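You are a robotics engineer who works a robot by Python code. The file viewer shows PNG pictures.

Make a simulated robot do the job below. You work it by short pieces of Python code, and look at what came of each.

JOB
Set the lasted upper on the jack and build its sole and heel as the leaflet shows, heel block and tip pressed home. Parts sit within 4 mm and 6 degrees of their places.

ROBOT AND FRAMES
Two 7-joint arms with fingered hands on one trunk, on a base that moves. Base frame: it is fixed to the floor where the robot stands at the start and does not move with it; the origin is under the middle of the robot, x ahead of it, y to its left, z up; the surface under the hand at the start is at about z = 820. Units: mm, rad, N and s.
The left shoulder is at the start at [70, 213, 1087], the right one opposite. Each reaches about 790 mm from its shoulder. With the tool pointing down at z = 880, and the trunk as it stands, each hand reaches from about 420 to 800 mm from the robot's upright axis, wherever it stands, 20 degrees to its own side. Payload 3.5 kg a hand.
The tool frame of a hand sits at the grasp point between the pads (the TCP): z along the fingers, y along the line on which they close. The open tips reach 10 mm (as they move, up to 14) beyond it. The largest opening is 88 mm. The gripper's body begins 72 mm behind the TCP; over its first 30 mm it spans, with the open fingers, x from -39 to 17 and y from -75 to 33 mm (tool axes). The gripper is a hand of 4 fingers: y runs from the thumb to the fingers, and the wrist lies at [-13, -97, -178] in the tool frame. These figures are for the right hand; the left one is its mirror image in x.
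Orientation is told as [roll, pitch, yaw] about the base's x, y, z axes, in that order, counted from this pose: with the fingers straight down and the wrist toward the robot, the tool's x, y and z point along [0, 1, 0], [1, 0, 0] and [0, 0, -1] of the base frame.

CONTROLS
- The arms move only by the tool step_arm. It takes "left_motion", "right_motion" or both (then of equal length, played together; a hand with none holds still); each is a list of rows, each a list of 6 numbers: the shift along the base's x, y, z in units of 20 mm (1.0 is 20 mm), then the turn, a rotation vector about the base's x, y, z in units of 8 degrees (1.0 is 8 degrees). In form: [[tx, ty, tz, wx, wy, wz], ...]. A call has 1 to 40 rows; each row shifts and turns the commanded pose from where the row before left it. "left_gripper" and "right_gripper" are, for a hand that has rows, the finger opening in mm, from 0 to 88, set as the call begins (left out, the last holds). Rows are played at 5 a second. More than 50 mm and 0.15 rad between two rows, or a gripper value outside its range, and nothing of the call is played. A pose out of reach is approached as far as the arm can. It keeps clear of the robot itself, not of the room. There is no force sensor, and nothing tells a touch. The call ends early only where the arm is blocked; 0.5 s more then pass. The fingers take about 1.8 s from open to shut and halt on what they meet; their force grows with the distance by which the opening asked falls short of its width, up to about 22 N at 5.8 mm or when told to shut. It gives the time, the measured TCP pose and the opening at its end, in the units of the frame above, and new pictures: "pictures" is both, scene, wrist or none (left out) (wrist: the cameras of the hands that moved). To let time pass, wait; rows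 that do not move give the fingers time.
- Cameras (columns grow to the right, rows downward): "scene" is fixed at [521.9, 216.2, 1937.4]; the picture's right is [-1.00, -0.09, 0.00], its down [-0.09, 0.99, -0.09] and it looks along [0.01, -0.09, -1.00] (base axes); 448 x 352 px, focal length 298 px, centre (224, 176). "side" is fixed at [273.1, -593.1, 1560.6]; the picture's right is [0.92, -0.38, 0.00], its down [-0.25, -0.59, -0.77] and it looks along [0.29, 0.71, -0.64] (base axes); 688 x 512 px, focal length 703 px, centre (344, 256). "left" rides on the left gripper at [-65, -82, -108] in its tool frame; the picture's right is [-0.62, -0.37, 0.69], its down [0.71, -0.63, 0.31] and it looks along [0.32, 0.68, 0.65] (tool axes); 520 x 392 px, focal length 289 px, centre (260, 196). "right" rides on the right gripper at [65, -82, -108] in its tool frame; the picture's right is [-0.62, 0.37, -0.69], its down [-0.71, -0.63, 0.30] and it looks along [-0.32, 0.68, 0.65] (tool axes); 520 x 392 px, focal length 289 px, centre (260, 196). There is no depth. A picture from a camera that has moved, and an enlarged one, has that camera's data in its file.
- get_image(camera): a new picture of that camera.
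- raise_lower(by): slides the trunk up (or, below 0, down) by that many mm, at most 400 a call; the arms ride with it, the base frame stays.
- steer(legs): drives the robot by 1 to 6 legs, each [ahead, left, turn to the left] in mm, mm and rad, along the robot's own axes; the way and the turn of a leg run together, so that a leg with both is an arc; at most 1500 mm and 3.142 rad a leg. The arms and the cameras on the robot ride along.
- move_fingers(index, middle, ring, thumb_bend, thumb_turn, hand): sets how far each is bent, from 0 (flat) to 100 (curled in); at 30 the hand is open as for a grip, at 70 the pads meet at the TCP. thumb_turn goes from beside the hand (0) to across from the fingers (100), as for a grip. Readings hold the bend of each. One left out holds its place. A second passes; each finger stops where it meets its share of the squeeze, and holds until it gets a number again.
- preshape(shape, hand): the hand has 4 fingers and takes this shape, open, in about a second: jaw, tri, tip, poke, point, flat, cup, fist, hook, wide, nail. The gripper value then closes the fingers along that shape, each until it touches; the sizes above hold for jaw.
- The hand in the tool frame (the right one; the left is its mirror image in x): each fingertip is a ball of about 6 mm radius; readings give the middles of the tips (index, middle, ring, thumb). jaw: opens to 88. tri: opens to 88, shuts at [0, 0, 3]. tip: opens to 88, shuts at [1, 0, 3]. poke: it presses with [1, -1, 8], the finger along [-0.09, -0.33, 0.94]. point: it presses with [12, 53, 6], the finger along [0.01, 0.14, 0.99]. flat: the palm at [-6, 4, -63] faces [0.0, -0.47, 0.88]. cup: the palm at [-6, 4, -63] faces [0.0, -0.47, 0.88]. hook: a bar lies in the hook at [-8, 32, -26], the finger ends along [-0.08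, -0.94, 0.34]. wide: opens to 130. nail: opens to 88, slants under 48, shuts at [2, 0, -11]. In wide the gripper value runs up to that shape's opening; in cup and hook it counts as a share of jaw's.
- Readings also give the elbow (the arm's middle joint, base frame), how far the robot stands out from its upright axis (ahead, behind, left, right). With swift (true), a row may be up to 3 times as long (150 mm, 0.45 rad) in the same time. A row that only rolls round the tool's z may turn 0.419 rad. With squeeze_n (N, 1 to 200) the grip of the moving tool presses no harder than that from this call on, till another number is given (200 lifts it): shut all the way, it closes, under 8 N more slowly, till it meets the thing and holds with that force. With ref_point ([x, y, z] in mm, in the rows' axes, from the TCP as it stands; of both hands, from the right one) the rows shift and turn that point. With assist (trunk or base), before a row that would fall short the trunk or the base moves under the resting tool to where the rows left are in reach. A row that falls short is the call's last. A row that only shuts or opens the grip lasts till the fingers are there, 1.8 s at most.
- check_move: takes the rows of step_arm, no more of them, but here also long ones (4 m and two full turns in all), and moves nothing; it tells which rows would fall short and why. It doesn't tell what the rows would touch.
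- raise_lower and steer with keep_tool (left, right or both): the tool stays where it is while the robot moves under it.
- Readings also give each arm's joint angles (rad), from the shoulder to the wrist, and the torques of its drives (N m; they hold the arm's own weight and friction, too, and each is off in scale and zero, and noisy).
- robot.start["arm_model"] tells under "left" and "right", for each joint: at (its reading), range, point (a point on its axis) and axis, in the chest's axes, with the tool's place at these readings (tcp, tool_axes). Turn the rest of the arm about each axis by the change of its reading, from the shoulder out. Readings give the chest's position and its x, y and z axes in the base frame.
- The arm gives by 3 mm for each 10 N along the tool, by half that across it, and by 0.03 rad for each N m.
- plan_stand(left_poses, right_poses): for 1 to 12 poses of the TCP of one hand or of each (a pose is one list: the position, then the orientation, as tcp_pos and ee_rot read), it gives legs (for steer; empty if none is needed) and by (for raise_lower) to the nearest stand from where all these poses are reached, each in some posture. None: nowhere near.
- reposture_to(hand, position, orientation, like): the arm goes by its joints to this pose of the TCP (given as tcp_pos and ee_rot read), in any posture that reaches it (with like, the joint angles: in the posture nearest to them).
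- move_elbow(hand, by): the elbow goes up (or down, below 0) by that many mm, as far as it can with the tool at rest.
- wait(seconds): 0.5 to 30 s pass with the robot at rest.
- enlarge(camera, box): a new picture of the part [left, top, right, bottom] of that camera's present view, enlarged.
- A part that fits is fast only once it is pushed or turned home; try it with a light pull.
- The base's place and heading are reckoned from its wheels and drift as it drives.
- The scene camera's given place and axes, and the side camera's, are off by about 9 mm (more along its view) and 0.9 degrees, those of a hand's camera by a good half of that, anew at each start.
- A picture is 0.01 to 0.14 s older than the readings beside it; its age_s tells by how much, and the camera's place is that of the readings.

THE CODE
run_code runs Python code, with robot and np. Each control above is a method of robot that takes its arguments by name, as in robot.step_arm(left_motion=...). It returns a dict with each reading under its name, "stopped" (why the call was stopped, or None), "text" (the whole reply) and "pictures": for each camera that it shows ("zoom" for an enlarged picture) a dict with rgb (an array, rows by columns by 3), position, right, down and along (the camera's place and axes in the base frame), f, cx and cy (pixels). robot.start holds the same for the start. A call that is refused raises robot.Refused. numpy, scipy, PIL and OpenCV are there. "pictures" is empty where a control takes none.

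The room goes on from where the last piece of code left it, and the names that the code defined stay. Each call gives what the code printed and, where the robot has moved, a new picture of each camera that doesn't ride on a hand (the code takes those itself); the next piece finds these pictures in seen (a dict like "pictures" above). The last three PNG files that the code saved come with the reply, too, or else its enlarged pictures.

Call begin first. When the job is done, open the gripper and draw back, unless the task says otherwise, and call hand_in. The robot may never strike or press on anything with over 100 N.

Request:
begin()

```text
The code runs in /workdir/runs/start0.
clock: 0.0
left_tcp_pos: [416.8, 402.8, 1129.5]
left_ee_rot: [0.002, 0.002, 0.002]
left_finger_gap: 87.5
left_shape: jaw
left_bend: [30.0, 30.0, 30.0, 30.0, 97.0]
left_fingertips: [[-5.1, 49.2, 2.1], [8.5, 50.1, 3.0], [22.7, 49.9, 0.5], [-0.1, -49.8, 0.7]]
left_joint angles: [2.819, -0.129, -1.197, 1.824, -1.138, -0.506, -0.122]
left_joint torques: [7.48, -3.57, -1.79, -4.69, -0.12, 0.47, -0.01]
left_elbow: [171.9, 202.9, 1364.2]
right_tcp_pos: [493.7, -59.9, 1154.9]
right_ee_rot: [0.0, 0.002, 0.0]
right_finger_gap: 87.4
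right_shape: jaw
right_bend: [30.0, 30.0, 30.0, 30.0, 97.0]
right_fingertips: [[4.2, 49.1, 2.2], [-9.2, 49.7, 3.0], [-23.4, 50.1, 0.5], [0.7, -50.2, 1.7]]
right_joint angles: [2.738, 0.201, 1.03, 1.592, 1.133, -0.501, -0.209]
right_joint torques: [13.04, 1.39, 2.62, -6.71, -0.24, 0.44, 0.02]
right_elbow: [200.2, -248.9, 1354.9]
trunk travel left (down, up): [-650.0, 190.0]
robot x, y, heading: [-0.3, -0.1, -0.002]
stands out: [558.0, 265.0, 455.0, 316.0]
chest position: [2.7, 1.0, 1087.1]
chest axes: [[1.0, 0.0, -0.0024], [0.0, 1.0, -0.0007], [0.0024, 0.0007, 1.0]]
at 0 s; pictures: scene, side
```

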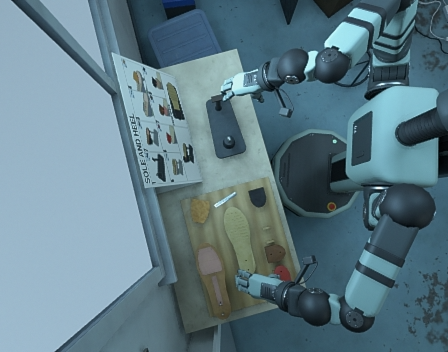

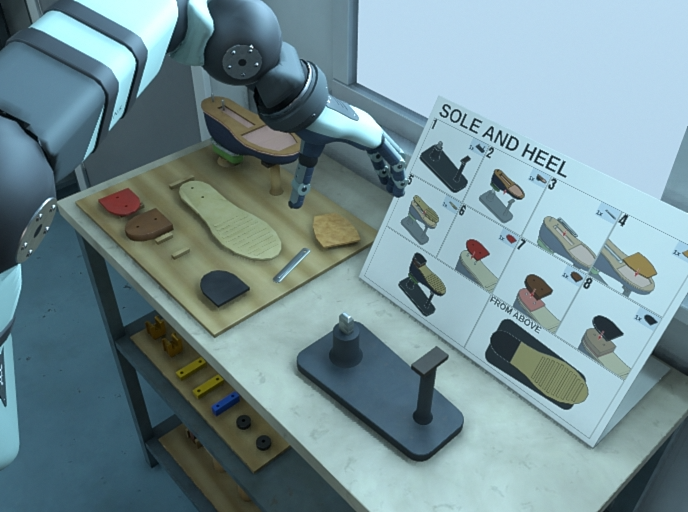

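```python
from PIL import Image
import json
def save(p,name):
    Image.fromarray(np.asarray(p['rgb']).astype(np.uint8)).save(name)
print(robot.start.keys())
r=robot.enlarge(camera='side',box=[390,90,690,330]); save(r['pictures']['zoom'],'a.png'); print(r['text'])
r=robot.enlarge(camera='side',box=[360,220,660,450]); save(r['pictures']['zoom'],'b.png')
r=robot.enlarge(camera='side',box=[70,80,390,340]); save(r['pictures']['zoom'],'c.png')
print(r['pictures']['zoom']['rgb'].shape)
print(robot.start['arm_model'])
```

```text
dict_keys(['stopped', 'text', 'clock', 'left_tcp_pos', 'left_ee_rot', 'left_finger_gap', 'left_shape', 'left_bend', 'left_fingertips', 'left_joint angles', 'left_joint torques', 'left_elbow', 'right_tcp_pos', 'right_ee_rot', 'right_finger_gap', 'right_shape', 'right_bend', 'right_fingertips', 'right_joint angles', 'right_joint torques', 'right_elbow', 'trunk travel left (down, up)', 'robot x, y, heading', 'stands out', 'chest position', 'chest axes', 'pictures', 'arm_model'])
Traceback (most recent call last):
  File "code1", line 6, in <module>
    r=robot.enlarge(camera='side',box=[390,90,690,330]); save(r['pictures']['zoom'],'a.png'); print(r['text'])
Refused: 690 is not a number from 0 to 688
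at 0 s; pictures: none, as the robot has not moved
```

```python
r=robot.enlarge(camera='side',box=[390,90,688,330]); save(r['pictures']['zoom'],'a.png'); print(r['text'])
r=robot.enlarge(camera='side',box=[360,220,660,450]); save(r['pictures']['zoom'],'b.png')
r=robot.enlarge(camera='side',box=[70,80,390,340]); save(r['pictures']['zoom'],'c.png')
print(r['pictures']['zoom']['rgb'].shape)
print(robot.start['arm_model'])
```

```text
2.13 times; it has an f, cx and cy of its own
(512, 688, 3)
{'left': {'at': [2.8194, -0.12881, -1.19677, 1.823, -1.13865, -0.50667, -0.12165], 'range': [[-1.15192, 2.96706], [-0.40143, 2.56563], [-2.56563, 2.56563], [0.03491, 2.51327], [-1.46608, 1.46608], [-2.00713, 2.00713], [-3.00197, 3.00197]], 'point': [[67.4, 144.6, 0.4], [67.4, 212.1, 0.5], [95.0, 200.7, 83.8], [170.5, 200.7, 278.2], [247.2, 409.0, 252.4], [313.2, 413.3, 223.1], [346.5, 413.3, 179.3]], 'axis': [[0.0, -1.0, -0.0007], [-0.9493, -0.0002, 0.3143], [-0.3117, 0.1291, -0.9414], [-0.869, 0.362, 0.3374], [0.3978, 0.1054, 0.9114], [0.0965, -0.9927, 0.0727], [-0.6047, -0.0005, 0.7964]], 'slides': [False, False, False, False, False, False, False], 'tcp': [410.7, 400.8, 45.6], 'tool_axes': [[0.0001, 1.0, 0.0007], [1.0, -0.0001, 0.0036], [0.0036, 0.0007, -1.0]]}, 'right': {'at': [2.73877, 0.20159, 1.02922, 1.59244, 1.13237, -0.50004, -0.20892], 'range': [[-1.15192, 2.96706], [-0.40143, 2.56563], [-2.56563, 2.56563], [0.03491, 2.51327], [-1.46608, 1.46608], [-2.00713, 2.00713], [-3.00197, 3.00197]], 'point': [[67.4, -146.2, 0.2], [67.4, -213.7, 0.2], [101.2, -231.5, 80.0], [195.8, -248.7, 265.1], [325.3, -67.0, 277.5], [390.7, -74.1, 247.5], [424.0, -74.1, 203.7]], 'axis': [[0.0, -1.0, -0.0007], [0.9209, 0.0003, -0.3898], [0.3819, -0.2008, 0.9021], [-0.7489, 0.5047, 0.4294], [-0.3936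, 0.1826, -0.901], [-0.1648, -0.9782, -0.1262], [0.6049, 0.0008, -0.7963]], 'slides': [False, False, False, False, False, False, False], 'tcp': [488.3, -61.3, 70.0], 'tool_axes': [[-0.0003, 1.0, 0.0008], [1.0, 0.0003, 0.0039], [0.0039, 0.0008, -1.0]]}}
at 0 s; pictures: a.png, b.png, c.png
```

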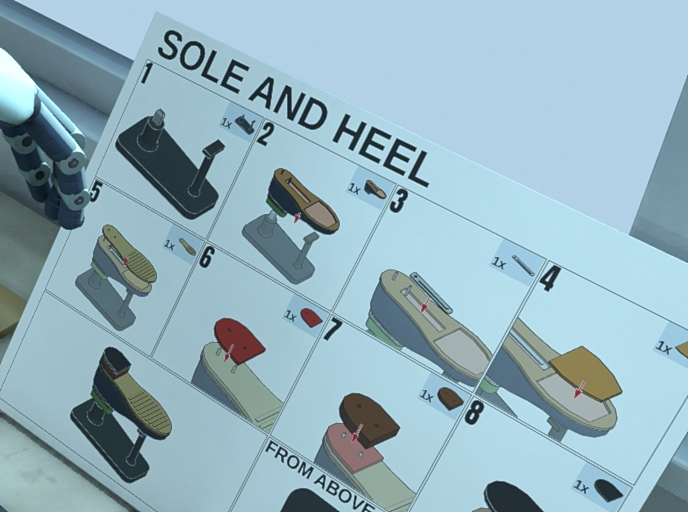

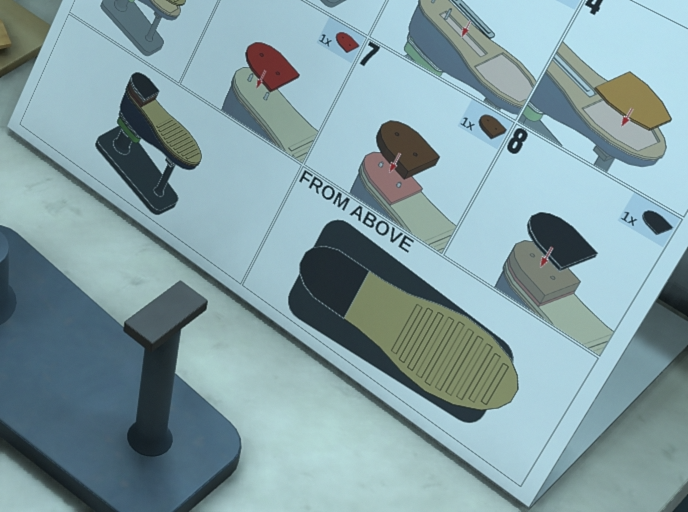

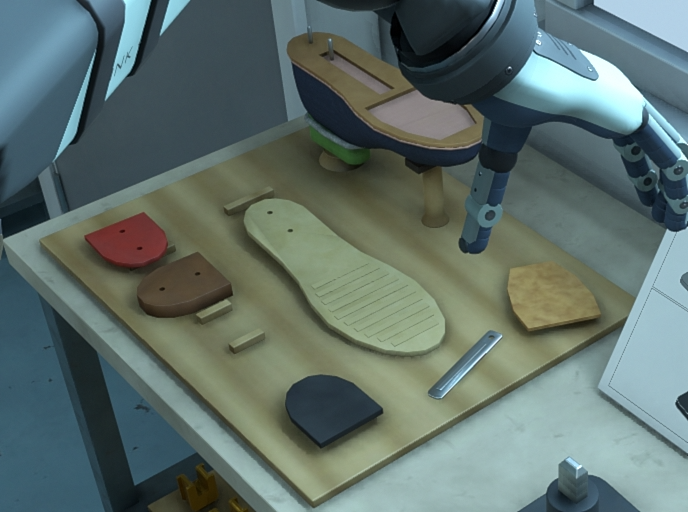

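```python
def zoom(cam,box,name):
    r=robot.enlarge(camera=cam,box=[int(b) for b in box]); p=r['pictures']['zoom']; save(p,name); return p
zoom('side',[410,120,550,225],'a.png')
zoom('side',[525,190,688,310],'b.png')
zoom('side',[385,185,535,325],'c.png')
```

```text
at 0 s; pictures: a.png, b.png, c.png
```

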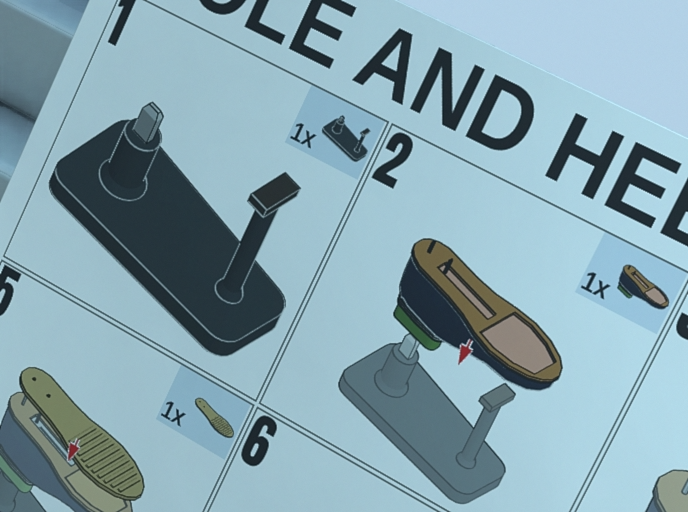

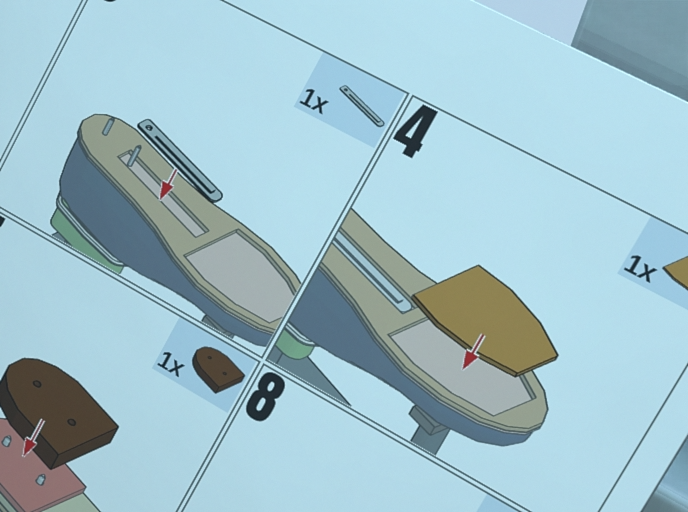

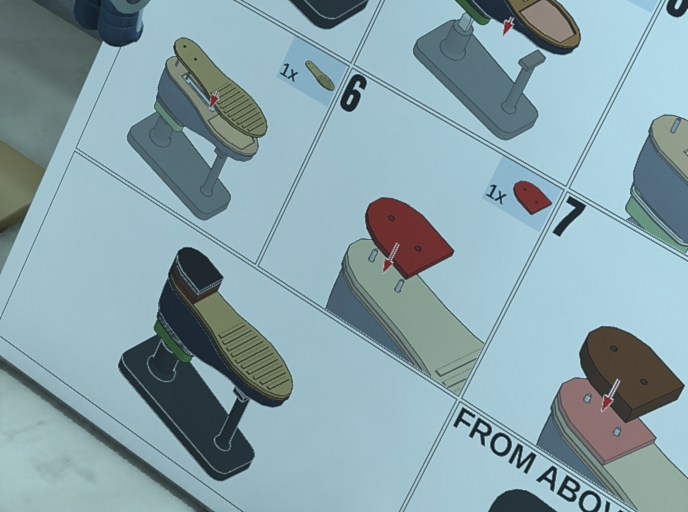

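```python
zoom('side',[490,255,660,385],'a.png')
zoom('scene',[170,170,320,340],'b.png')
zoom('scene',[130,50,280,200],'c.png')
```

```text
at 0 s; pictures: a.png, b.png, c.png
```

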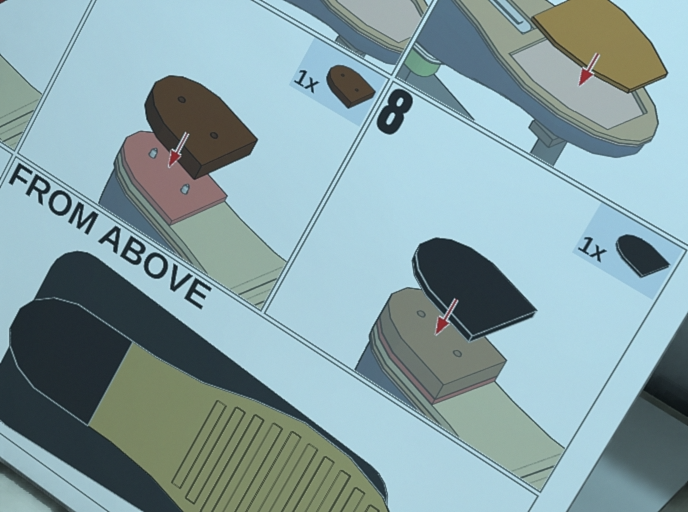

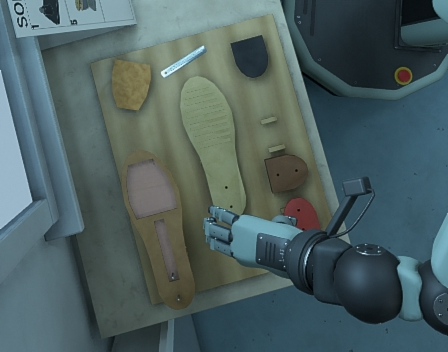

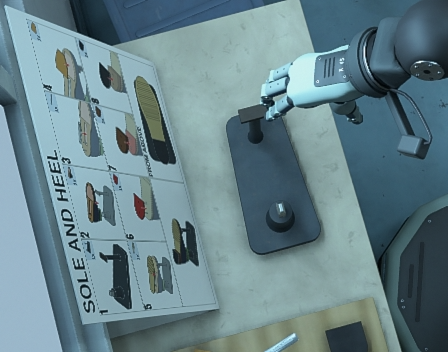

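```python
zoom('side',[90,170,210,270],'a.png')
zoom('side',[185,85,315,205],'b.png')
zoom('side',[190,200,370,320],'c.png')
```

```text
at 0 s; pictures: a.png, b.png, c.png
```

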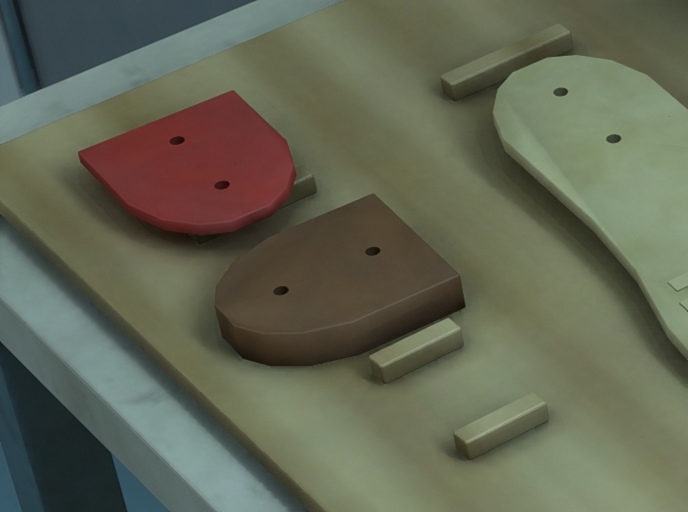

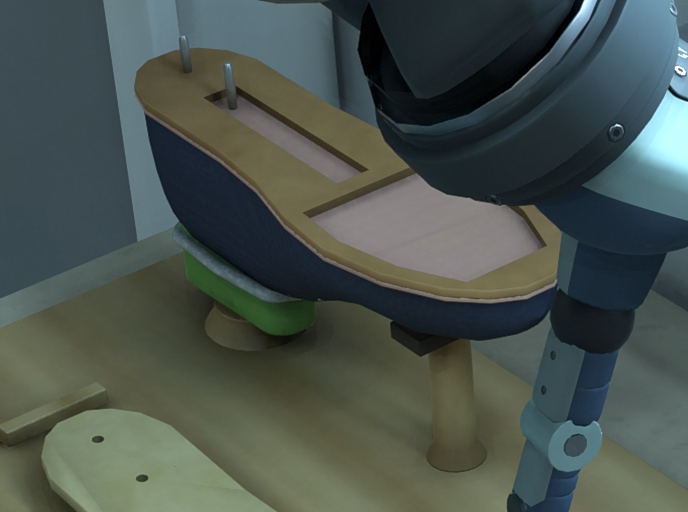

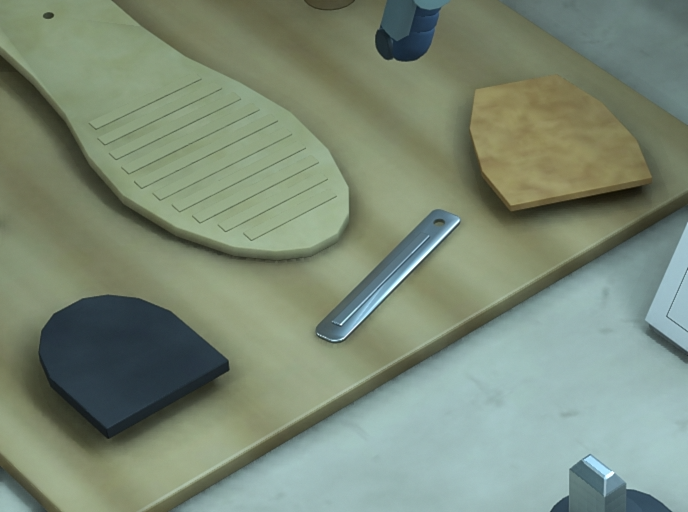

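```python
zoom('side',[290,300,480,470],'a.png')
zoom('scene',[180,180,280,260],'b.png')
zoom('scene',[190,235,300,325],'c.png')
for k,p in robot.start['pictures'].items():
    print(k,{a:b for a,b in p.items() if a!='rgb'})
```

```text
scene {'position': array([ 521.9,  216.2, 1937.4]), 'right': array([-0.9956, -0.0934,  0.    ]), 'down': array([-0.093 ,  0.9915, -0.0908]), 'along': array([ 0.0085, -0.0904, -0.9959]), 'f': 298.5, 'cx': 224.0, 'cy': 176.0, 'age_s': 0.111}
right {'position': array([ 411.8,    5.5, 1261.7]), 'right': array([ 0.368 , -0.6208,  0.6922]), 'down': array([-0.6297, -0.7141, -0.3057]), 'along': array([ 0.6841, -0.3234, -0.6538]), 'f': 289.4, 'cx': 260.0, 'cy': 196.0, 'age_s': 0.051}
left {'position': array([ 334.3,  337.1, 1237.1]), 'right': array([-0.3696, -0.6207, -0.6916]), 'down': array([-0.6311,  0.7139, -0.3034]), 'along': array([ 0.682 ,  0.3243, -0.6555]), 'f': 289.4, 'cx': 260.0, 'cy': 196.0, 'age_s': 0.033}
side {'position': array([ 273.1, -593.1, 1560.6]), 'right': array([ 0.9241, -0.3822,  0.    ]), 'down': array([-0.2453, -0.5931, -0.7668]), 'along': array([ 0.2931,  0.7086, -0.6418]), 'f': 703.4, 'cx': 344.0, 'cy': 256.0, 'age_s': 0.095}
at 0 s; pictures: a.png, b.png, c.png
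```

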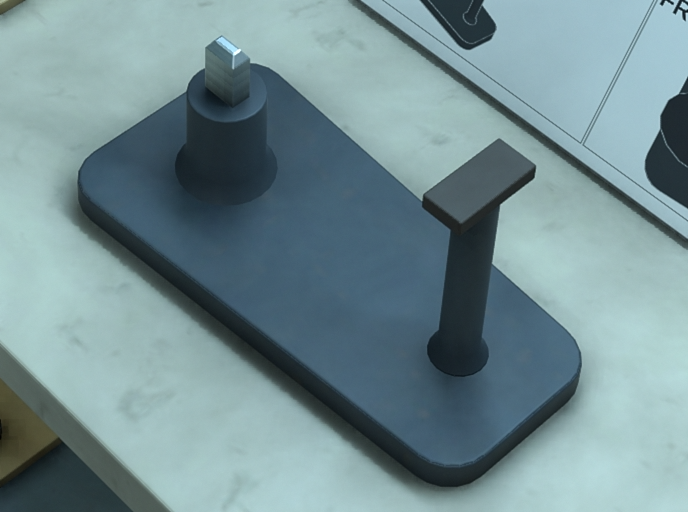

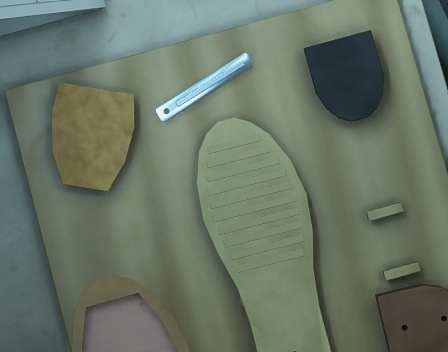

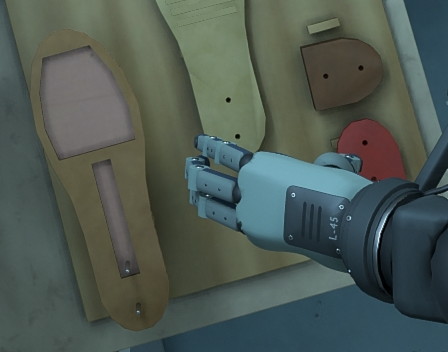

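```python
import time
from scipy.spatial.transform import Rotation as Rot
from scipy.optimize import least_squares
import cv2
np.set_printoptions(precision=2,suppress=True,linewidth=150)
def ray(p,u,v):
    d=np.array(p['along'])+np.array(p['right'])*(u-p['cx'])/p['f']+np.array(p['down'])*(v-p['cy'])/p['f']
    return np.array(p['position'],float),d/np.linalg.norm(d)
def onz(p,u,v,z):
    o,d=ray(p,u,v); return o+d*(z-o[2])/d[2]
def tri(obs):
    A=np.zeros((3,3));b=np.zeros(3);R=[]
    for p,u,v in obs:
        o,d=ray(p,u,v);M=np.eye(3)-np.outer(d,d);A+=M;b+=M@o;R.append((o,M))
    X=np.linalg.solve(A,b)
    return X,np.array([np.linalg.norm(M@(X-o)) for o,M in R])
def proj(p,X):
    d=np.asarray(X,float)-p['position']
    z=d@p['along']
    return np.stack([p['cx']+p['f']*(d@p['right'])/z,p['cy']+p['f']*(d@p['down'])/z],-1)
s1=zoom('side',[90,170,210,270],'a.png')
s2=zoom('side',[185,85,315,205],'a.png')
s3=zoom('side',[190,200,370,320],'a.png')
s4=zoom('side',[290,300,480,470],'a.png')
c1=zoom('scene',[180,180,280,260],'a.png')
c2=zoom('scene',[190,235,300,325],'a.png')
c3=zoom('scene',[195,85,265,165],'a.png')
for n,o in dict(
 block_h1=[(s1,373,251),(c2,325.5,76)],block_h2=[(s1,281,290),(c2,360.5,68)],
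 red_h=[(s1,222,185),(c2,364,143)],
 sole_h1=[(s1,560,92),(c2,237.5,136)],sole_h2=[(s1,613,138),(c2,228,100)],
 pin1=[(s2,184,37),(c2,139,313)],pin2=[(s2,228,64),(c2,128,271)],
 pocketc=[(s2,304,213),(c2,135,141)],pocket2=[(s2,469,281),(c2,90,45)],
 shank_h=[(s3,440,221),(c1,166,111)],
 cork1=[(s3,512,207),(c1,134,94)],cork2=[(s3,651,177),(c1,60,82)],
 tip1=[(s3,108,428),(c1,371,30)],tip2=[(s3,229,361),(c1,304,48)],
 ).items():
    print(n,*tri(o))
r=robot.get_image(camera='left'); save(r['pictures']['left'],'b.png')
r=robot.get_image(camera='right'); save(r['pictures']['right'],'c.png')
```

```text
block_h1 [340.67 379.56 865.88] [0.05 0.05]
block_h2 [309.87 369.53 866.29] [0.01 0.01]
red_h [301.72 435.03 865.65] [0.13 0.13]
sole_h1 [415.6  438.48 870.51] [0.19 0.19]
sole_h2 [426.37 408.41 868.23] [0. 0.]
pin1 [493.71 559.64 976.67] [1.81 1.81]
pin2 [504.9  528.52 976.9 ] [1.26 1.26]
pocketc [508.14 431.88 958.  ] [0.83 0.83]
pocket2 [552.18 358.46 958.1 ] [0.67 0.67]
shank_h [546.23 226.16 850.36] [0.97 0.97]
cork1 [573.72 214.68 857.94] [0.72 0.72]
cork2 [634.85 210.67 858.17] [0.92 0.92]
tip1 [385.16 144.6  863.08] [0.94 0.94]
tip2 [438.13 164.43 861.66] [1.22 1.22]
at 0 s; pictures: a.png, b.png, c.png
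```

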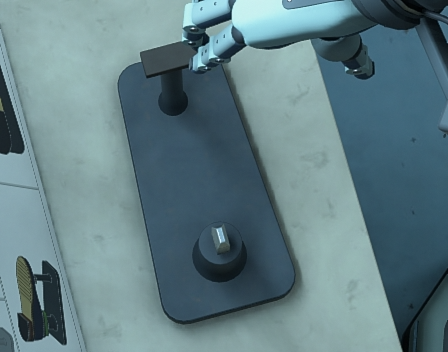

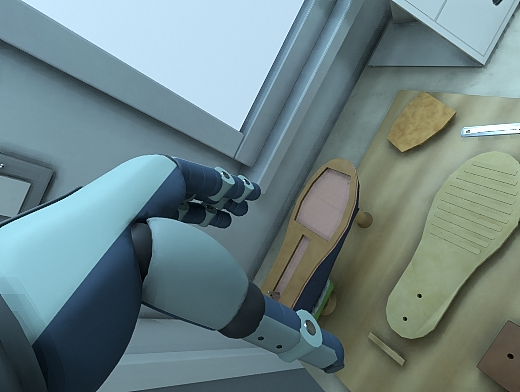

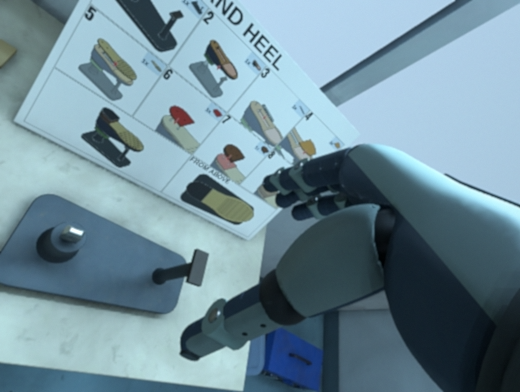

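```python
R0=np.array([[0,1,0],[1,0,0],[0,0,-1.]])
def Rof(e): return Rot.from_euler('xyz',e).as_matrix()@R0
def eof(R): return Rot.from_matrix(R@R0.T).as_euler('xyz')
def Rd(roll,pitch,yaw): return Rof(np.radians([roll,pitch,yaw]))
S=dict(robot.start)
def upd(r):
    global S
    for k,v in r.items():
        if k not in('pictures',): S[k]=v
    return r
def pose(h): return np.array(S[h+'_tcp_pos'],float),Rof(S[h+'_ee_rot'])
def rows_to(p0,Ra,p1,Rb,step=30,ang=0.12):
    dp=np.asarray(p1,float)-p0; rv=Rot.from_matrix(Rb@Ra.T).as_rotvec()
    n=int(max(1,np.ceil(np.linalg.norm(dp)/step),np.ceil(np.linalg.norm(rv)/ang)))
    return [list(map(float,np.r_[dp/n/20,np.degrees(rv)/n/8]))]*n
def st(h):
    print(h,np.array(S[h+'_tcp_pos']),np.degrees(S[h+'_ee_rot']),'gap',S[h+'_finger_gap'],'q',np.array(S[h+'_joint angles']),'stopped',S.get('stopped'))
def go(h,p=None,R=None,step=30,ang=0.12,grip=None,quiet=False,**kw):
    p0,Ra=pose(h)
    if p is None: p=p0
    if R is None: R=Ra
    rows=rows_to(p0,Ra,p,R,step,ang)
    for i in range(0,len(rows),40):
        a={h+'_motion':rows[i:i+40]}
        if grip is not None: a[h+'_gripper']=grip
        r=upd(robot.step_arm(**a,**kw))
        if r['stopped']: print('STOPPED',r['stopped']); break
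    if not quiet: st(h)
    return r
def chk(h,*pr):
    p0,Ra=pose(h); rows=[]
    for p,R in pr:
        rows+=rows_to(p0,Ra,p,R,step=150,ang=0.45); p0,Ra=np.array(p,float),R
    r=robot.check_move(**{h+'_motion':rows}); return r
SZ=dict(left=(520,392),right=(520,392),side=(688,512),scene=(448,352))
def hires(cam,k=2,tiles=None):
    W,H=SZ[cam]; w,h=W//k,H//k
    img=np.zeros((H*k,W*k,3),np.uint8); out=None
    for j in range(k):
        for i in range(k):
            if tiles is not None and (i,j) not in tiles: continue
            p=robot.enlarge(camera=cam,box=[i*w,j*h,(i+1)*w,(j+1)*h])['pictures']['zoom']
            img[j*H:(j+1)*H,i*W:(i+1)*W]=p['rgb']
            if out is None:
                out=dict(p); out['cx']=p['cx']+i*W; out['cy']=p['cy']+j*H
    out['rgb']=img; out['cam']=cam
    return out
t=time.time(); L0=hires('left',2); print(time.time()-t,{a:b for a,b in L0.items() if a!='rgb'}); save(L0,'a.png')
for p,e in [((400,330,1060),(0,20,20)),((330,250,1060),(0,0,0)),((400,250,1060),(0,30,30)),((420,400,1080),(0,20,-30)),((350,300,1020),(0,0,20))]:
    r=chk('left',(p,Rd(*e))); print(p,e,r['text'][:400])
print(r.keys())
```

```text
3.3747775554656982 {'position': array([ 334.3,  337.1, 1237.1]), 'right': array([-0.37, -0.62, -0.69]), 'down': array([-0.63,  0.71, -0.3 ]), 'along': array([ 0.68,  0.32, -0.66]), 'f': 578.8, 'cx': 520.0, 'cy': 392.0, 'age_s': 0.033, 'cam': 'left'}
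(400, 330, 1060) (0, 20, 20) every row is in reach
left fingertips at the last pose, as now bent (base frame): [[443.0, 339.0, 1042.0], [438.0, 353.0, 1041.0], [435.0, 366.0, 1044.0], [354.0, 313.0, 1077.0]]
(330, 250, 1060) (0, 0, 0) left hand would fall short: row 1, 2 (row 1: the arm would meet the robot's body; short by 22.0 mm and 0.0 rad; the last pose is in reach with the trunk moved by -50.0 mm; with assist the robot looks for a place from which the rows are in reach)
left fingertips at the last pose, as now bent (base frame): [[377.0, 244.0, 1059.0], [378.0, 258.0, 1058.0], [378.0, 272.0, 1061.0], [278.0, 249.0, 1060.0
(400, 250, 1060) (0, 30, 30) every row is in reach
left fingertips at the last pose, as now bent (base frame): [[437.0, 265.0, 1035.0], [430.0, 277.0, 1033.0], [424.0, 290.0, 1036.0], [360.0, 227.0, 1085.0]]
(420, 400, 1080) (0, 20, -30) every row is in reach
left fingertips at the last pose, as now bent (base frame): [[455.0, 372.0, 1062.0], [462.0, 383.0, 1061.0], [470.0, 395.0, 1064.0], [377.0, 423.0, 1097.0]]
(350, 300, 1020) (0, 0, 20) left hand would fall short: row 1, 2 (row 1: the arm would meet the robot's body; short by 20.0 mm and 0.035 rad; the last pose is in reach with the trunk moved by -200.0 mm; with assist the robot looks for a place from which the rows are in reach)
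left fingertips at the last pose, as now bent (base frame): [[396.0, 311.0, 1019.0], [392.0, 324.0, 1018.0], [387.0, 337.0, 1021.0], [301.0, 282.0, 102
dict_keys(['stopped', 'text', 'left hand would fall short', 'left fingertips at the last pose, as now bent (base frame)', 'pictures'])
at 0 s; pictures: scene, side, a.png
```

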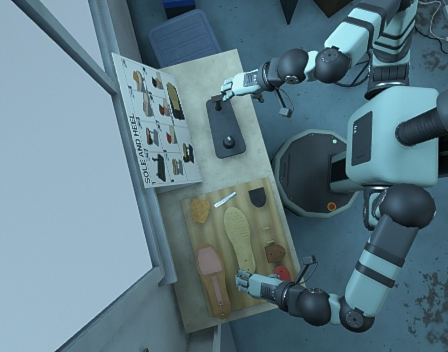

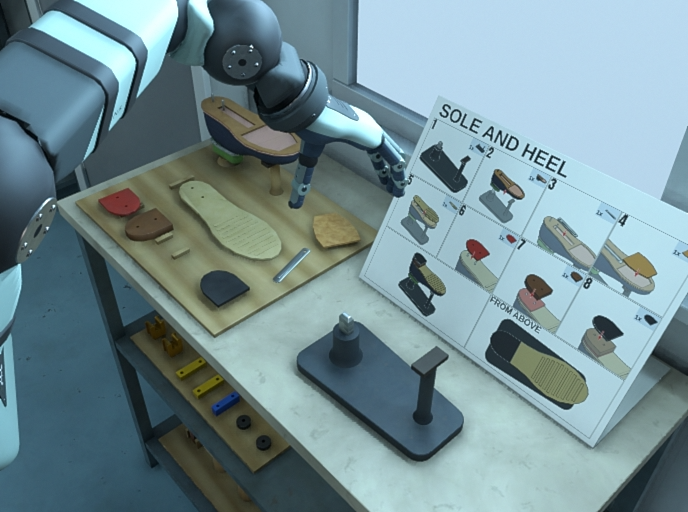

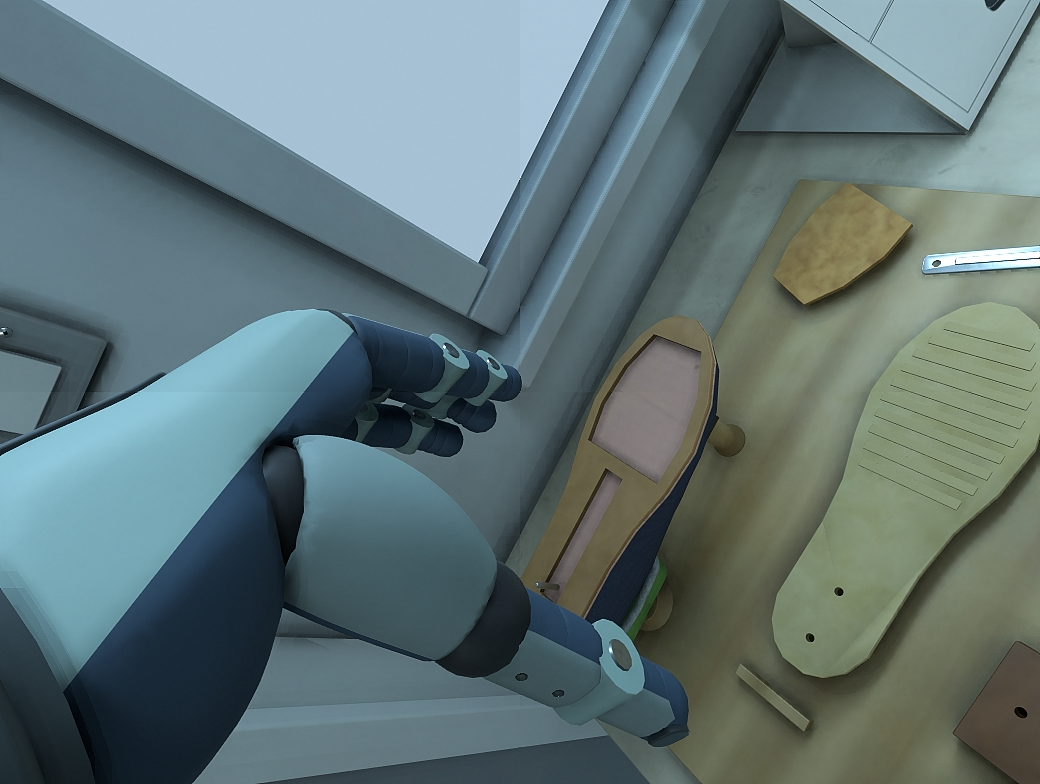

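```python
for n,o in dict(jackpin=[(s4,229,46),(c3,222,236)],rest1=[(s4,459,224),(c3,190,40)],rest2=[(s4,536,168),(c3,140,52)],rest3=[(s4,499,139),(c3,146,75)]).items(): print(n,*tri(o))
def scan(h,p,yaws,pitch=0):
    out=[]
    for y in yaws:
        p0,Ra=pose(h); pm=np.array([p[0],p[1],max(p[2],1030)])
        r=chk(h,(pm,Rd(0,0,0)),(pm,Rd(0,pitch,y/2)),(pm,Rd(0,pitch,y)),(p,Rd(0,pitch,y)))
        t=r['text'].split('\n')[0]
        out.append((y,'ok' if 'every row' in t else t[27:230]))
    return out
for n,h,p in [('jackheel','left',(500,20,970)),('red','left',(302,445,865)),('cork','left',(600,250,858))]:
    print(n,h)
    for o in scan(h,p,[-120,-90,-60,-30,22,60,90,120]): print('  ',o)
```

```text
jackpin [522.03  -4.99 927.89] [1.65 1.65]
rest1 [ 557.93 -148.63  953.58] [4.61 4.61]
rest2 [ 596.37 -135.57  954.53] [3.51 3.51]
rest3 [ 589.95 -117.64  955.41] [3.49 3.49]
jackheel left
   (-120, " row 1, 2, 3, 4, 5, 6 (row 1: the arm would meet the robot's body; short by 30.0 mm and 0.0 rad; another posture of the arm reaches the last pose; with assist the robot looks for a place from which the r")
   (-90, " row 1, 2, 3, 4, 5, 6 (row 1: the arm would meet the robot's body; short by 30.0 mm and 0.0 rad; another posture of the arm reaches the last pose; with assist the robot looks for a place from which the r")
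   (-60, " row 1, 2, 3, 4, 5, 6, 7 (row 1: the arm would meet the robot's body; short by 30.0 mm and 0.0 rad; another posture of the arm reaches the last pose; with assist the robot looks for a place from which th")
   (-30, " row 1, 2, 3, 4, 5, 6 (row 1: the arm would meet the robot's body; short by 30.0 mm and 0.0 rad; another posture of the arm reaches the last pose; with assist the robot looks for a place from which the r")
   (22, " row 1, 2, 3, 4, 5, 6 (row 1: the arm would meet the robot's body; short by 30.0 mm and 0.0 rad; another posture of the arm reaches the last pose; with assist the robot looks for a place from which the r")
   (60, " row 1, 2, 3, 4, 5, 6, 7, 8 (row 1: the arm would meet the robot's body; short by 30.0 mm and 0.0 rad; the last pose is in reach with the trunk moved by 150.0 mm; with assist the robot looks for a place ")
   (90, " row 1, 2, 3, 4, 5, 6, 7, 8 (row 1: the arm would meet the robot's body; short by 30.0 mm and 0.0 rad; no clear posture reaches the last pose from here; it does with the base 0.0 mm ahead and -100.0 to t")
   (120, " row 1, 2, 3, 4, 5, 6, 7, 8, 9, 10 (row 1: the arm would meet the robot's body; short by 30.0 mm and 0.0 rad; the last pose is in reach with the trunk moved by 100.0 mm; with assist the robot looks for a")
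red left
   (-120, 'ok')
   (-90, 'ok')
   (-60, 'ok')
   (-30, 'ok')
   (22, 'ok')
   (60, " row 5, 7, 8 (row 5: the arm would meet the robot's body; short by 0.0 mm and 0.07 rad; the last pose is in reach with the trunk moved by 50.0 mm; with assist the robot looks for a place from which the r")
   (90, " row 4, 5, 8 (row 4: the arm would meet the robot's body; short by 0.0 mm and 0.07 rad; another posture of the arm reaches the last pose; with assist the robot looks for a place from which the rows are i")
   (120, " row 5, 10 (row 5: the arm would meet the robot's body; short by 0.0 mm and 0.314 rad; another posture of the arm reaches the last pose; with assist the robot looks for a place from which the rows are in")
cork left
   (-120, " row 7, 8, 9, 10 (row 7: the arm would meet the robot's body; short by 0.0 mm and 0.332 rad; no clear posture reaches the last pose from here; it does with the base 100.0 mm ahead and 0.0 to the left; it")
   (-90, 'ok')
   (-60, 'ok')
   (-30, 'ok')
   (22, 'ok')
   (60, 'ok')
   (90, " row 6 (row 6: the arm would meet the robot's body; short by 0.0 mm and 0.07 rad; another posture of the arm reaches the last pose; with assist the robot looks for a place from which the rows are in reac")
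   (120, " row 7 (row 7: the arm would meet the robot's body; short by 0.0 mm and 0.175 rad; another posture of the arm reaches the last pose; with assist the robot looks for a place from which the rows are in rea")
at 0 s; pictures: scene, side
```

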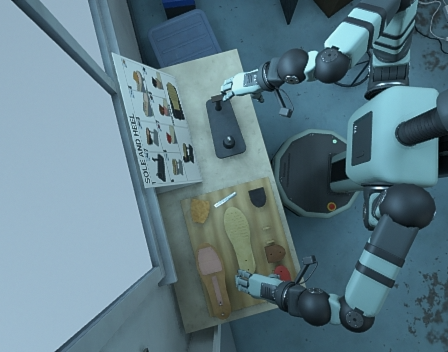

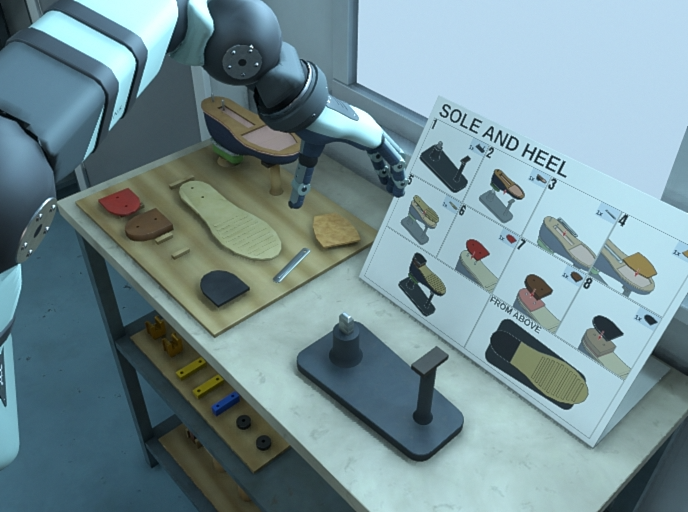

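```python
V={}
def view(name,cam,k=2,tiles=None):
    p=hires(cam,k,tiles)
    if cam in('left','right'):
        p['tcp'],p['R']=pose(cam)
    V[name]=p; return p
def sheet(names,fn,cols=2,w=700):
    ims=[]
    for n in names:
        im=(V[n] if isinstance(n,str) else n)['rgb']; ims.append(cv2.resize(im,(w,int(w*392/520)),interpolation=cv2.INTER_AREA))
    while len(ims)%cols: ims.append(np.zeros_like(ims[0]))
    Image.fromarray(np.vstack([np.hstack(ims[i:i+cols]) for i in range(0,len(ims),cols)])).save(fn)
L0['tcp'],L0['R']=pose('left'); V['L0']=L0
view('R0','right')
for n,p,e in [('R1',(470,-20,1100),(0,20,15)),('R2',(450,-60,1080),(0,15,50)),('R3',(500,-170,1080),(0,10,80)),('R4',(440,-200,1060),(0,0,40))]:
    r=chk('right',(p,Rd(*e))); t=r['text'].split('\n')[0]; print(n,t)
    if 'every row' in t:
        go('right',p,Rd(*e)); view(n,'right')
sheet([n for n in ['R1','R2','R3','R4'] if n in V],'a.png')
```

```text
R1 every row is in reach
right [ 469.   -21.  1101.1] [ 0.   19.88 15.01] gap 87.4 q [ 2.6   0.07  0.99  1.42  1.07 -0.82 -0.46] stopped None
R2 every row is in reach
right [ 449.6  -58.7 1078.6] [-0.17 15.18 49.9 ] gap 87.4 q [ 2.62  0.35  0.98  1.72  0.82 -0.73 -0.89] stopped None
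R3 every row is in reach
right [ 501.2 -171.2 1081. ] [ 0.    9.85 80.16] gap 87.4 q [ 2.58  0.48  0.68  1.46  0.66 -1.08 -1.68] stopped None
R4 every row is in reach
right [ 438.8 -199.  1059.2] [ 0.52 -0.11 39.88] gap 87.4 q [ 2.76  0.96  0.86  2.07  0.9  -0.45 -1.01] stopped None
at 8 s; pictures: scene, side, a.png
```

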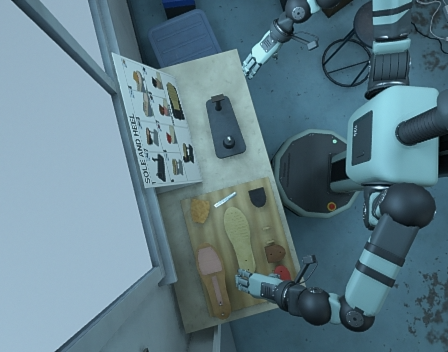

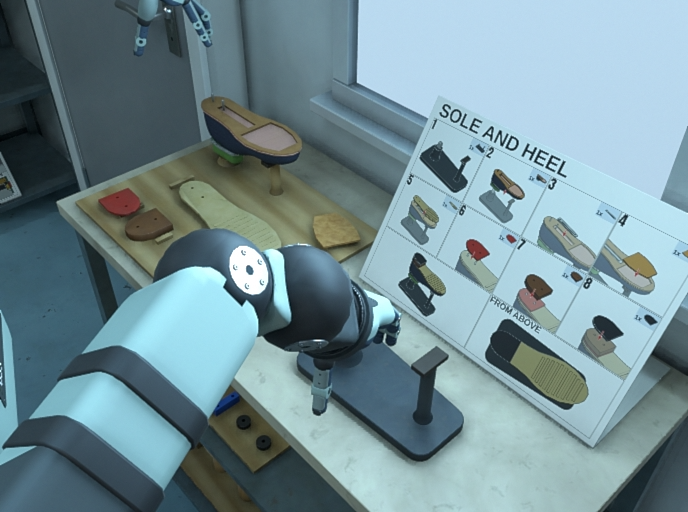

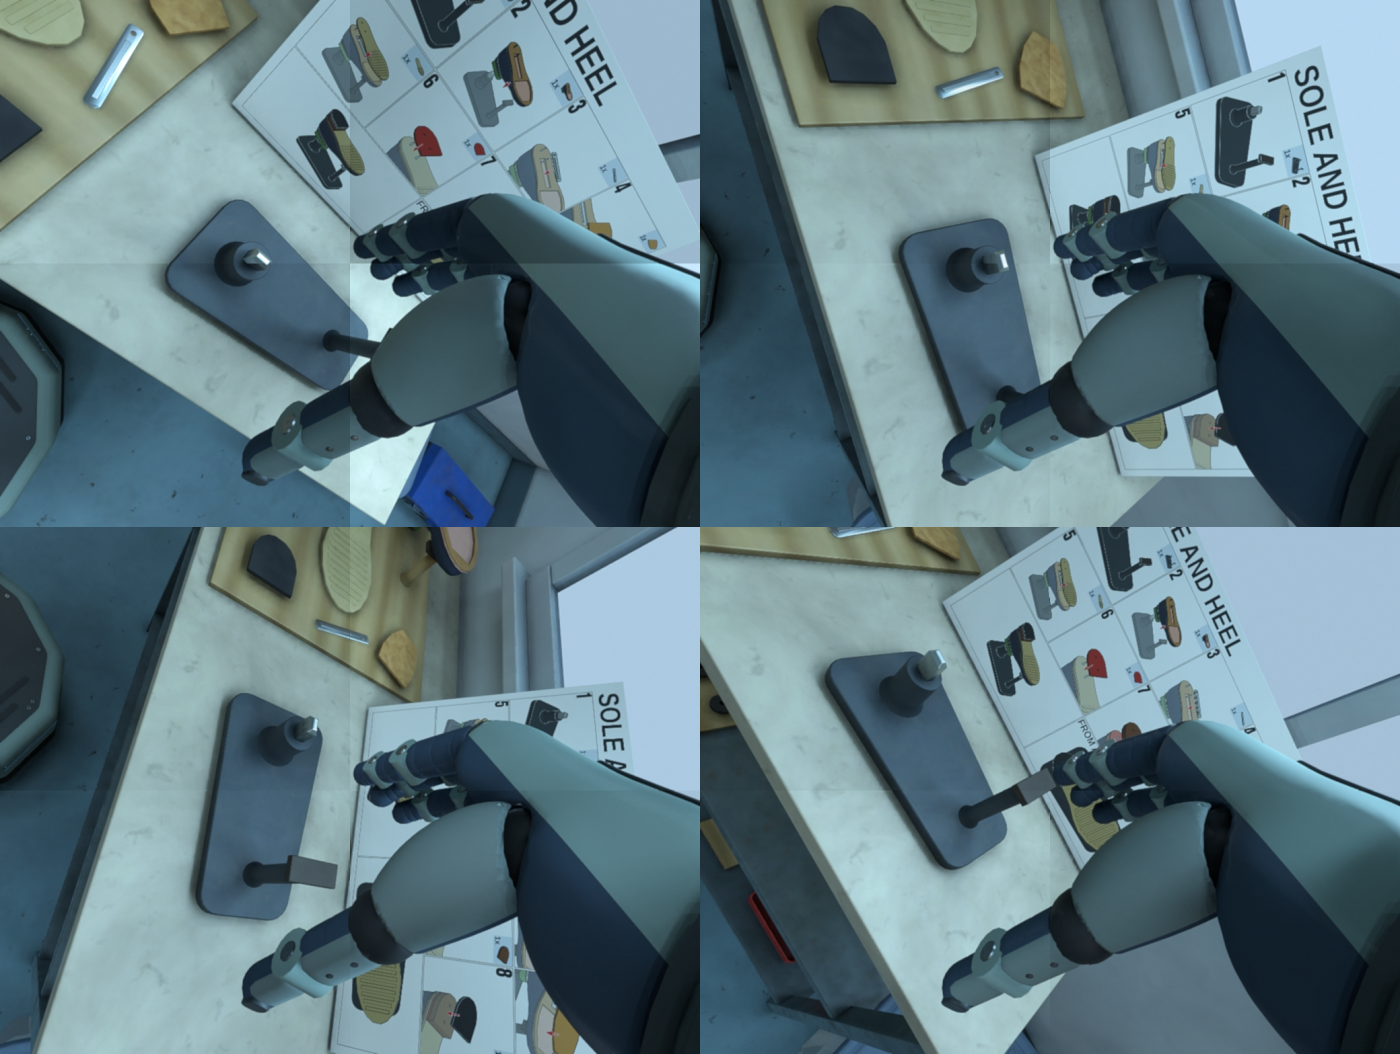

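```python
P=((330,-450,1000),Rd(0,-30,-10))
print(chk('right',P)['text'].split('\n')[0])
go('right',*P); print(S['right_elbow'],S['chest position'])
```

```text
right hand would fall short: row 3 (row 3: joint 4, 5 at its end (1 is at the shoulder); short by 60.0 mm and 0.227 rad; another posture of the arm reaches the last pose; with assist the robot looks for a place from which the rows are in reach)
right [ 359.2 -386.8 1014.8] [ -2.81 -21.94   4.13] gap 87.4 q [ 2.5   1.97  1.56  2.52  1.47  0.04 -1.09] stopped None
[16.1, -495.8, 1022.9] [2.1, -0.9, 1090.6]
at 10 s; pictures: scene, side
```

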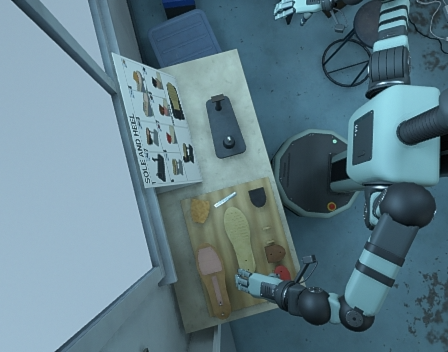

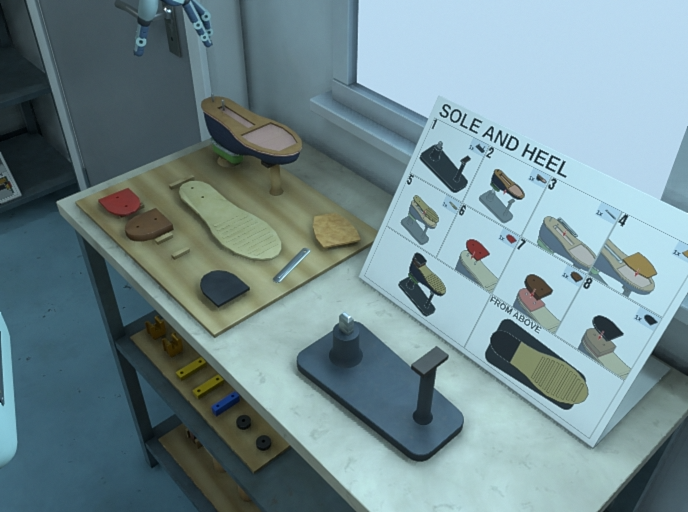

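```python
view('SIDE','side',4,tiles=[(i,j) for i in range(4) for j in range(4) if (i,j) not in[(0,3),(3,0)]])
view('SCENE','scene',4,tiles=[(i,j) for i in (0,1,2) for j in range(4)])
def short(t):
    t=t.split('\n')[0]
    return 'ok' if 'every row' in t else t.replace('left hand would fall short:','').replace('; with assist the robot looks for a place from which the rows are in reach','')[:260]
def scan(h,p,yaws,pitch=0):
    for y in yaws:
        pm=np.array([p[0],p[1],max(p[2],1030)])
        r=chk(h,(pm,Rd(0,0,0)),(pm,Rd(0,pitch,y/2)),(pm,Rd(0,pitch,y)),(p,Rd(0,pitch,y)))
        print('  ',y,short(r['text']))
for n,h,p,ys in [('jackheel','left',(515,10,970),[-160,-120,-68,-30,0,22,45]),('jackwaist','left',(540,-60,945),[0,22]),('jacktoe','left',(570,-130,960),[-160,-120,-68,0,22]),('red','left',(302,445,865),[-170,-150,100]),('tip','left',(400,180,865),[-70,20]),('block','left',(320,375,860),[-72,18,108]),('shank','left',(510,200,850),[-53])]:
    print(n); scan(h,p,ys)
```

```text
jackheel
   -160  row 1, 2, 3, 4, 5, 6, 10 (row 1: the arm would meet the robot's body; short by 33.0 mm and 0.0 rad; another posture of the arm reaches the last pose)
   -120  row 1, 2, 3, 4, 5, 6 (row 1: the arm would meet the robot's body; short by 33.0 mm and 0.0 rad; another posture of the arm reaches the last pose)
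   -68  row 1, 2, 3, 4, 5, 6, 7 (row 1: the arm would meet the robot's body; short by 33.0 mm and 0.0 rad; another posture of the arm reaches the last pose)
   -30  row 1, 2, 3, 4, 5, 6 (row 1: the arm would meet the robot's body; short by 33.0 mm and 0.0 rad; another posture of the arm reaches the last pose)
   0  row 1, 2, 3, 4, 5, 6 (row 1: the arm would meet the robot's body; short by 33.0 mm and 0.0 rad; another posture of the arm reaches the last pose)
   22  row 1, 2, 3, 4, 5, 6 (row 1: the arm would meet the robot's body; short by 33.0 mm and 0.0 rad; another posture of the arm reaches the last pose)
   45  row 1, 2, 3, 4, 5, 6 (row 1: the arm would meet the robot's body; short by 33.0 mm and 0.0 rad; the last pose is in reach with the trunk moved by 50.0 mm)
jackwaist
   0  row 1, 2, 3, 4, 5, 6, 7 (row 1: the arm would meet the robot's body; short by 9.0 mm and 0.0 rad; another posture of the arm reaches the last pose)
   22  row 1, 2, 3, 4, 5, 6, 7 (row 1: the arm would meet the robot's body; short by 9.0 mm and 0.0 rad; another posture of the arm reaches the last pose)
jacktoe
   -160  row 1, 2, 3, 4, 5, 6, 7, 8, 9, 10, 11, 12, 13 (row 1: the arm would meet the robot's body; short by 32.0 mm and 0.0 rad; no clear posture reaches the last pose from here; it does with the base 200.0 mm ahead and 0.0 to the left)
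   -120  row 1, 2, 3, 4, 5, 6, 7, 8, 9, 10, 11 (row 1: the arm would meet the robot's body; short by 32.0 mm and 0.0 rad; no clear posture reaches the last pose from here; it does with the base 100.0 mm ahead and 0.0 to the left; it does with the tool turned by [0.14,
   -68  row 1, 2, 3, 4, 5, 6, 7, 8, 9 (row 1: the arm would meet the robot's body; short by 32.0 mm and 0.0 rad; another posture of the arm reaches the last pose)
   0  row 1, 2, 3, 4, 5, 6, 7 (row 1: the arm would meet the robot's body; short by 32.0 mm and 0.0 rad; the last pose is in reach with the trunk moved by 50.0 mm)
   22  row 1, 2, 3, 4, 5, 6, 7 (row 1: the arm would meet the robot's body; short by 32.0 mm and 0.0 rad; no clear posture reaches the last pose from here; it does with the base 0.0 mm ahead and -100.0 to the left; it does with the tool turned by [0.105, -0.244, 0.0
red
   -170 ok
   -150 ok
   100  row 4, 5, 6, 7 (row 4: the arm would meet the robot's body; short by 0.0 mm and 0.087 rad; another posture of the arm reaches the last pose)
tip
   -70  row 1, 2, 3, 4 (row 1: the arm would meet the robot's body; short by 29.0 mm and 0.0 rad; another posture of the arm reaches the last pose)
   20  row 1, 2, 3, 4, 5, 6 (row 1: the arm would meet the robot's body; short by 29.0 mm and 0.0 rad; another posture of the arm reaches the last pose)
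block
   -72 ok
   18  row 4, 5 (row 4: joint 4 at its end (1 is at the shoulder); short by 75.0 mm and 0.0 rad; the last pose is in reach with the trunk moved by 100.0 mm)
   108  row 2, 3, 4, 5, 6, 7, 8, 9 (row 2: the arm would meet the robot's body; short by 0.0 mm and 0.052 rad; another posture of the arm reaches the last pose)
shank
   -53  row 2 (row 2: the arm would meet the robot's body; short by 112.0 mm and 0.0 rad; another posture of the arm reaches the last pose)
at 10 s; pictures: scene, side, 116_zoom.png, 117_zoom.png, 118_zoom.png
```

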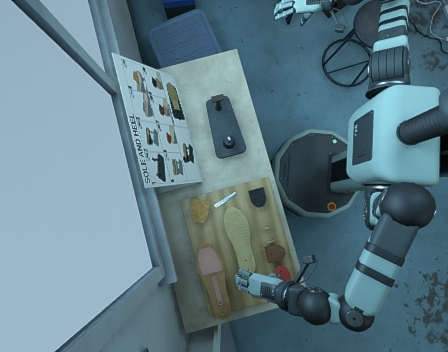

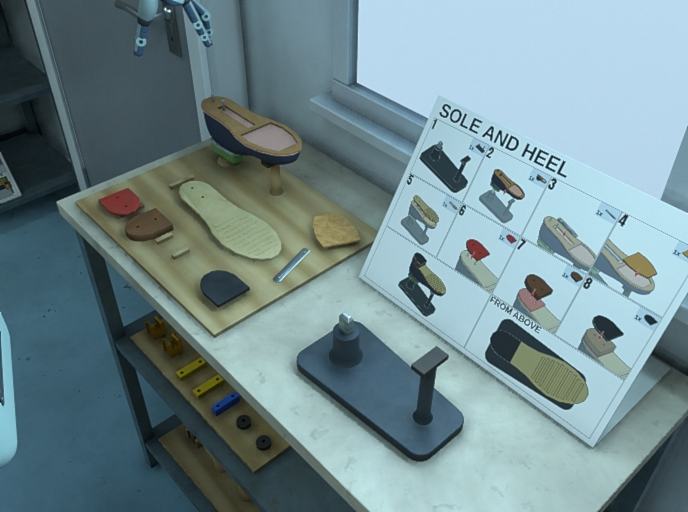

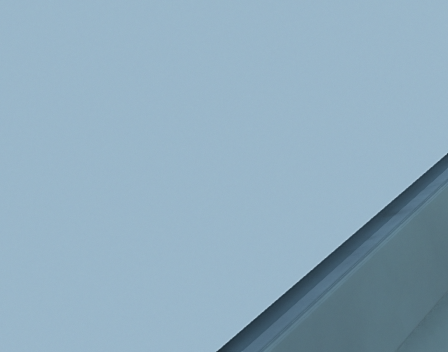

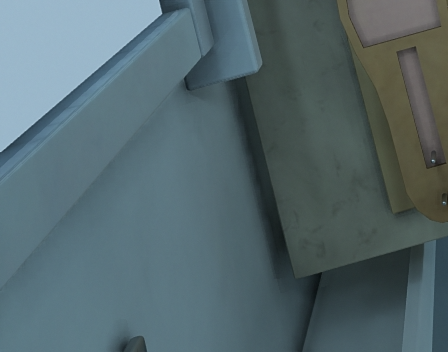

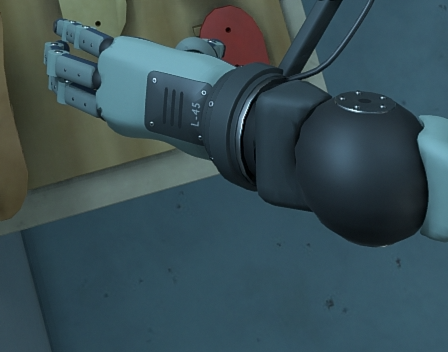

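```python
def PP(p,yaw,pitch=0): return [float(x) for x in p]+[float(x) for x in eof(Rd(0,pitch,yaw))]
base=[PP((510,480,945),20),PP((540,-60,945),20),PP((540,-60,1020),20),PP((510,200,850),-53),PP((440,370,862),20),PP((515,10,970),20),PP((400,180,865),20)]
for n,ex in dict(base=[],red170=[PP((302,445,865),-170)],red100=[PP((302,445,865),100),PP((515,10,970),-68)],
   cork86=[PP((600,250,858),86),PP((570,-130,960),-68)],cork_4=[PP((600,250,858),-4),PP((570,-130,960),-158)],cork176=[PP((600,250,858),176),PP((570,-130,960),20)],
   block18=[PP((320,375,860),18),PP((515,10,970),-68)],block108=[PP((320,375,860),108)],block72=[PP((320,375,860),-72),PP((515,10,970),-158)]).items():
    r=robot.plan_stand(left_poses=base+ex); print(n,r['text'][:300])
save(V['SIDE'],'side_hi.png'); Image.fromarray(V['SIDE']['rgb'][350:1400,250:1600]).save('a.png')
```

```text
base legs: [[0.0, -75.0, 0.0]]
by: 0.0
red170 legs: [[0.0, -75.0, 0.0]]
by: 0.0
red100 legs: [[0.0, -75.0, 0.0]]
by: 0.0
cork86 legs: [[0.0, 0.0, -0.262]]
by: 100.0
cork_4 legs: [[75.0, -150.0, 0.0]]
by: 100.0
cork176 legs: [[0.0, 150.0, 0.0], [0.0, 0.0, -0.524]]
by: 100.0
block18 legs: [[0.0, -75.0, 0.0]]
by: 0.0
block108 legs: [[0.0, -75.0, 0.0]]
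by: 0.0
block72 legs: [[75.0, -150.0, 0.0]]
by: 100.0
at 10 s; pictures: scene, side, a.png
```

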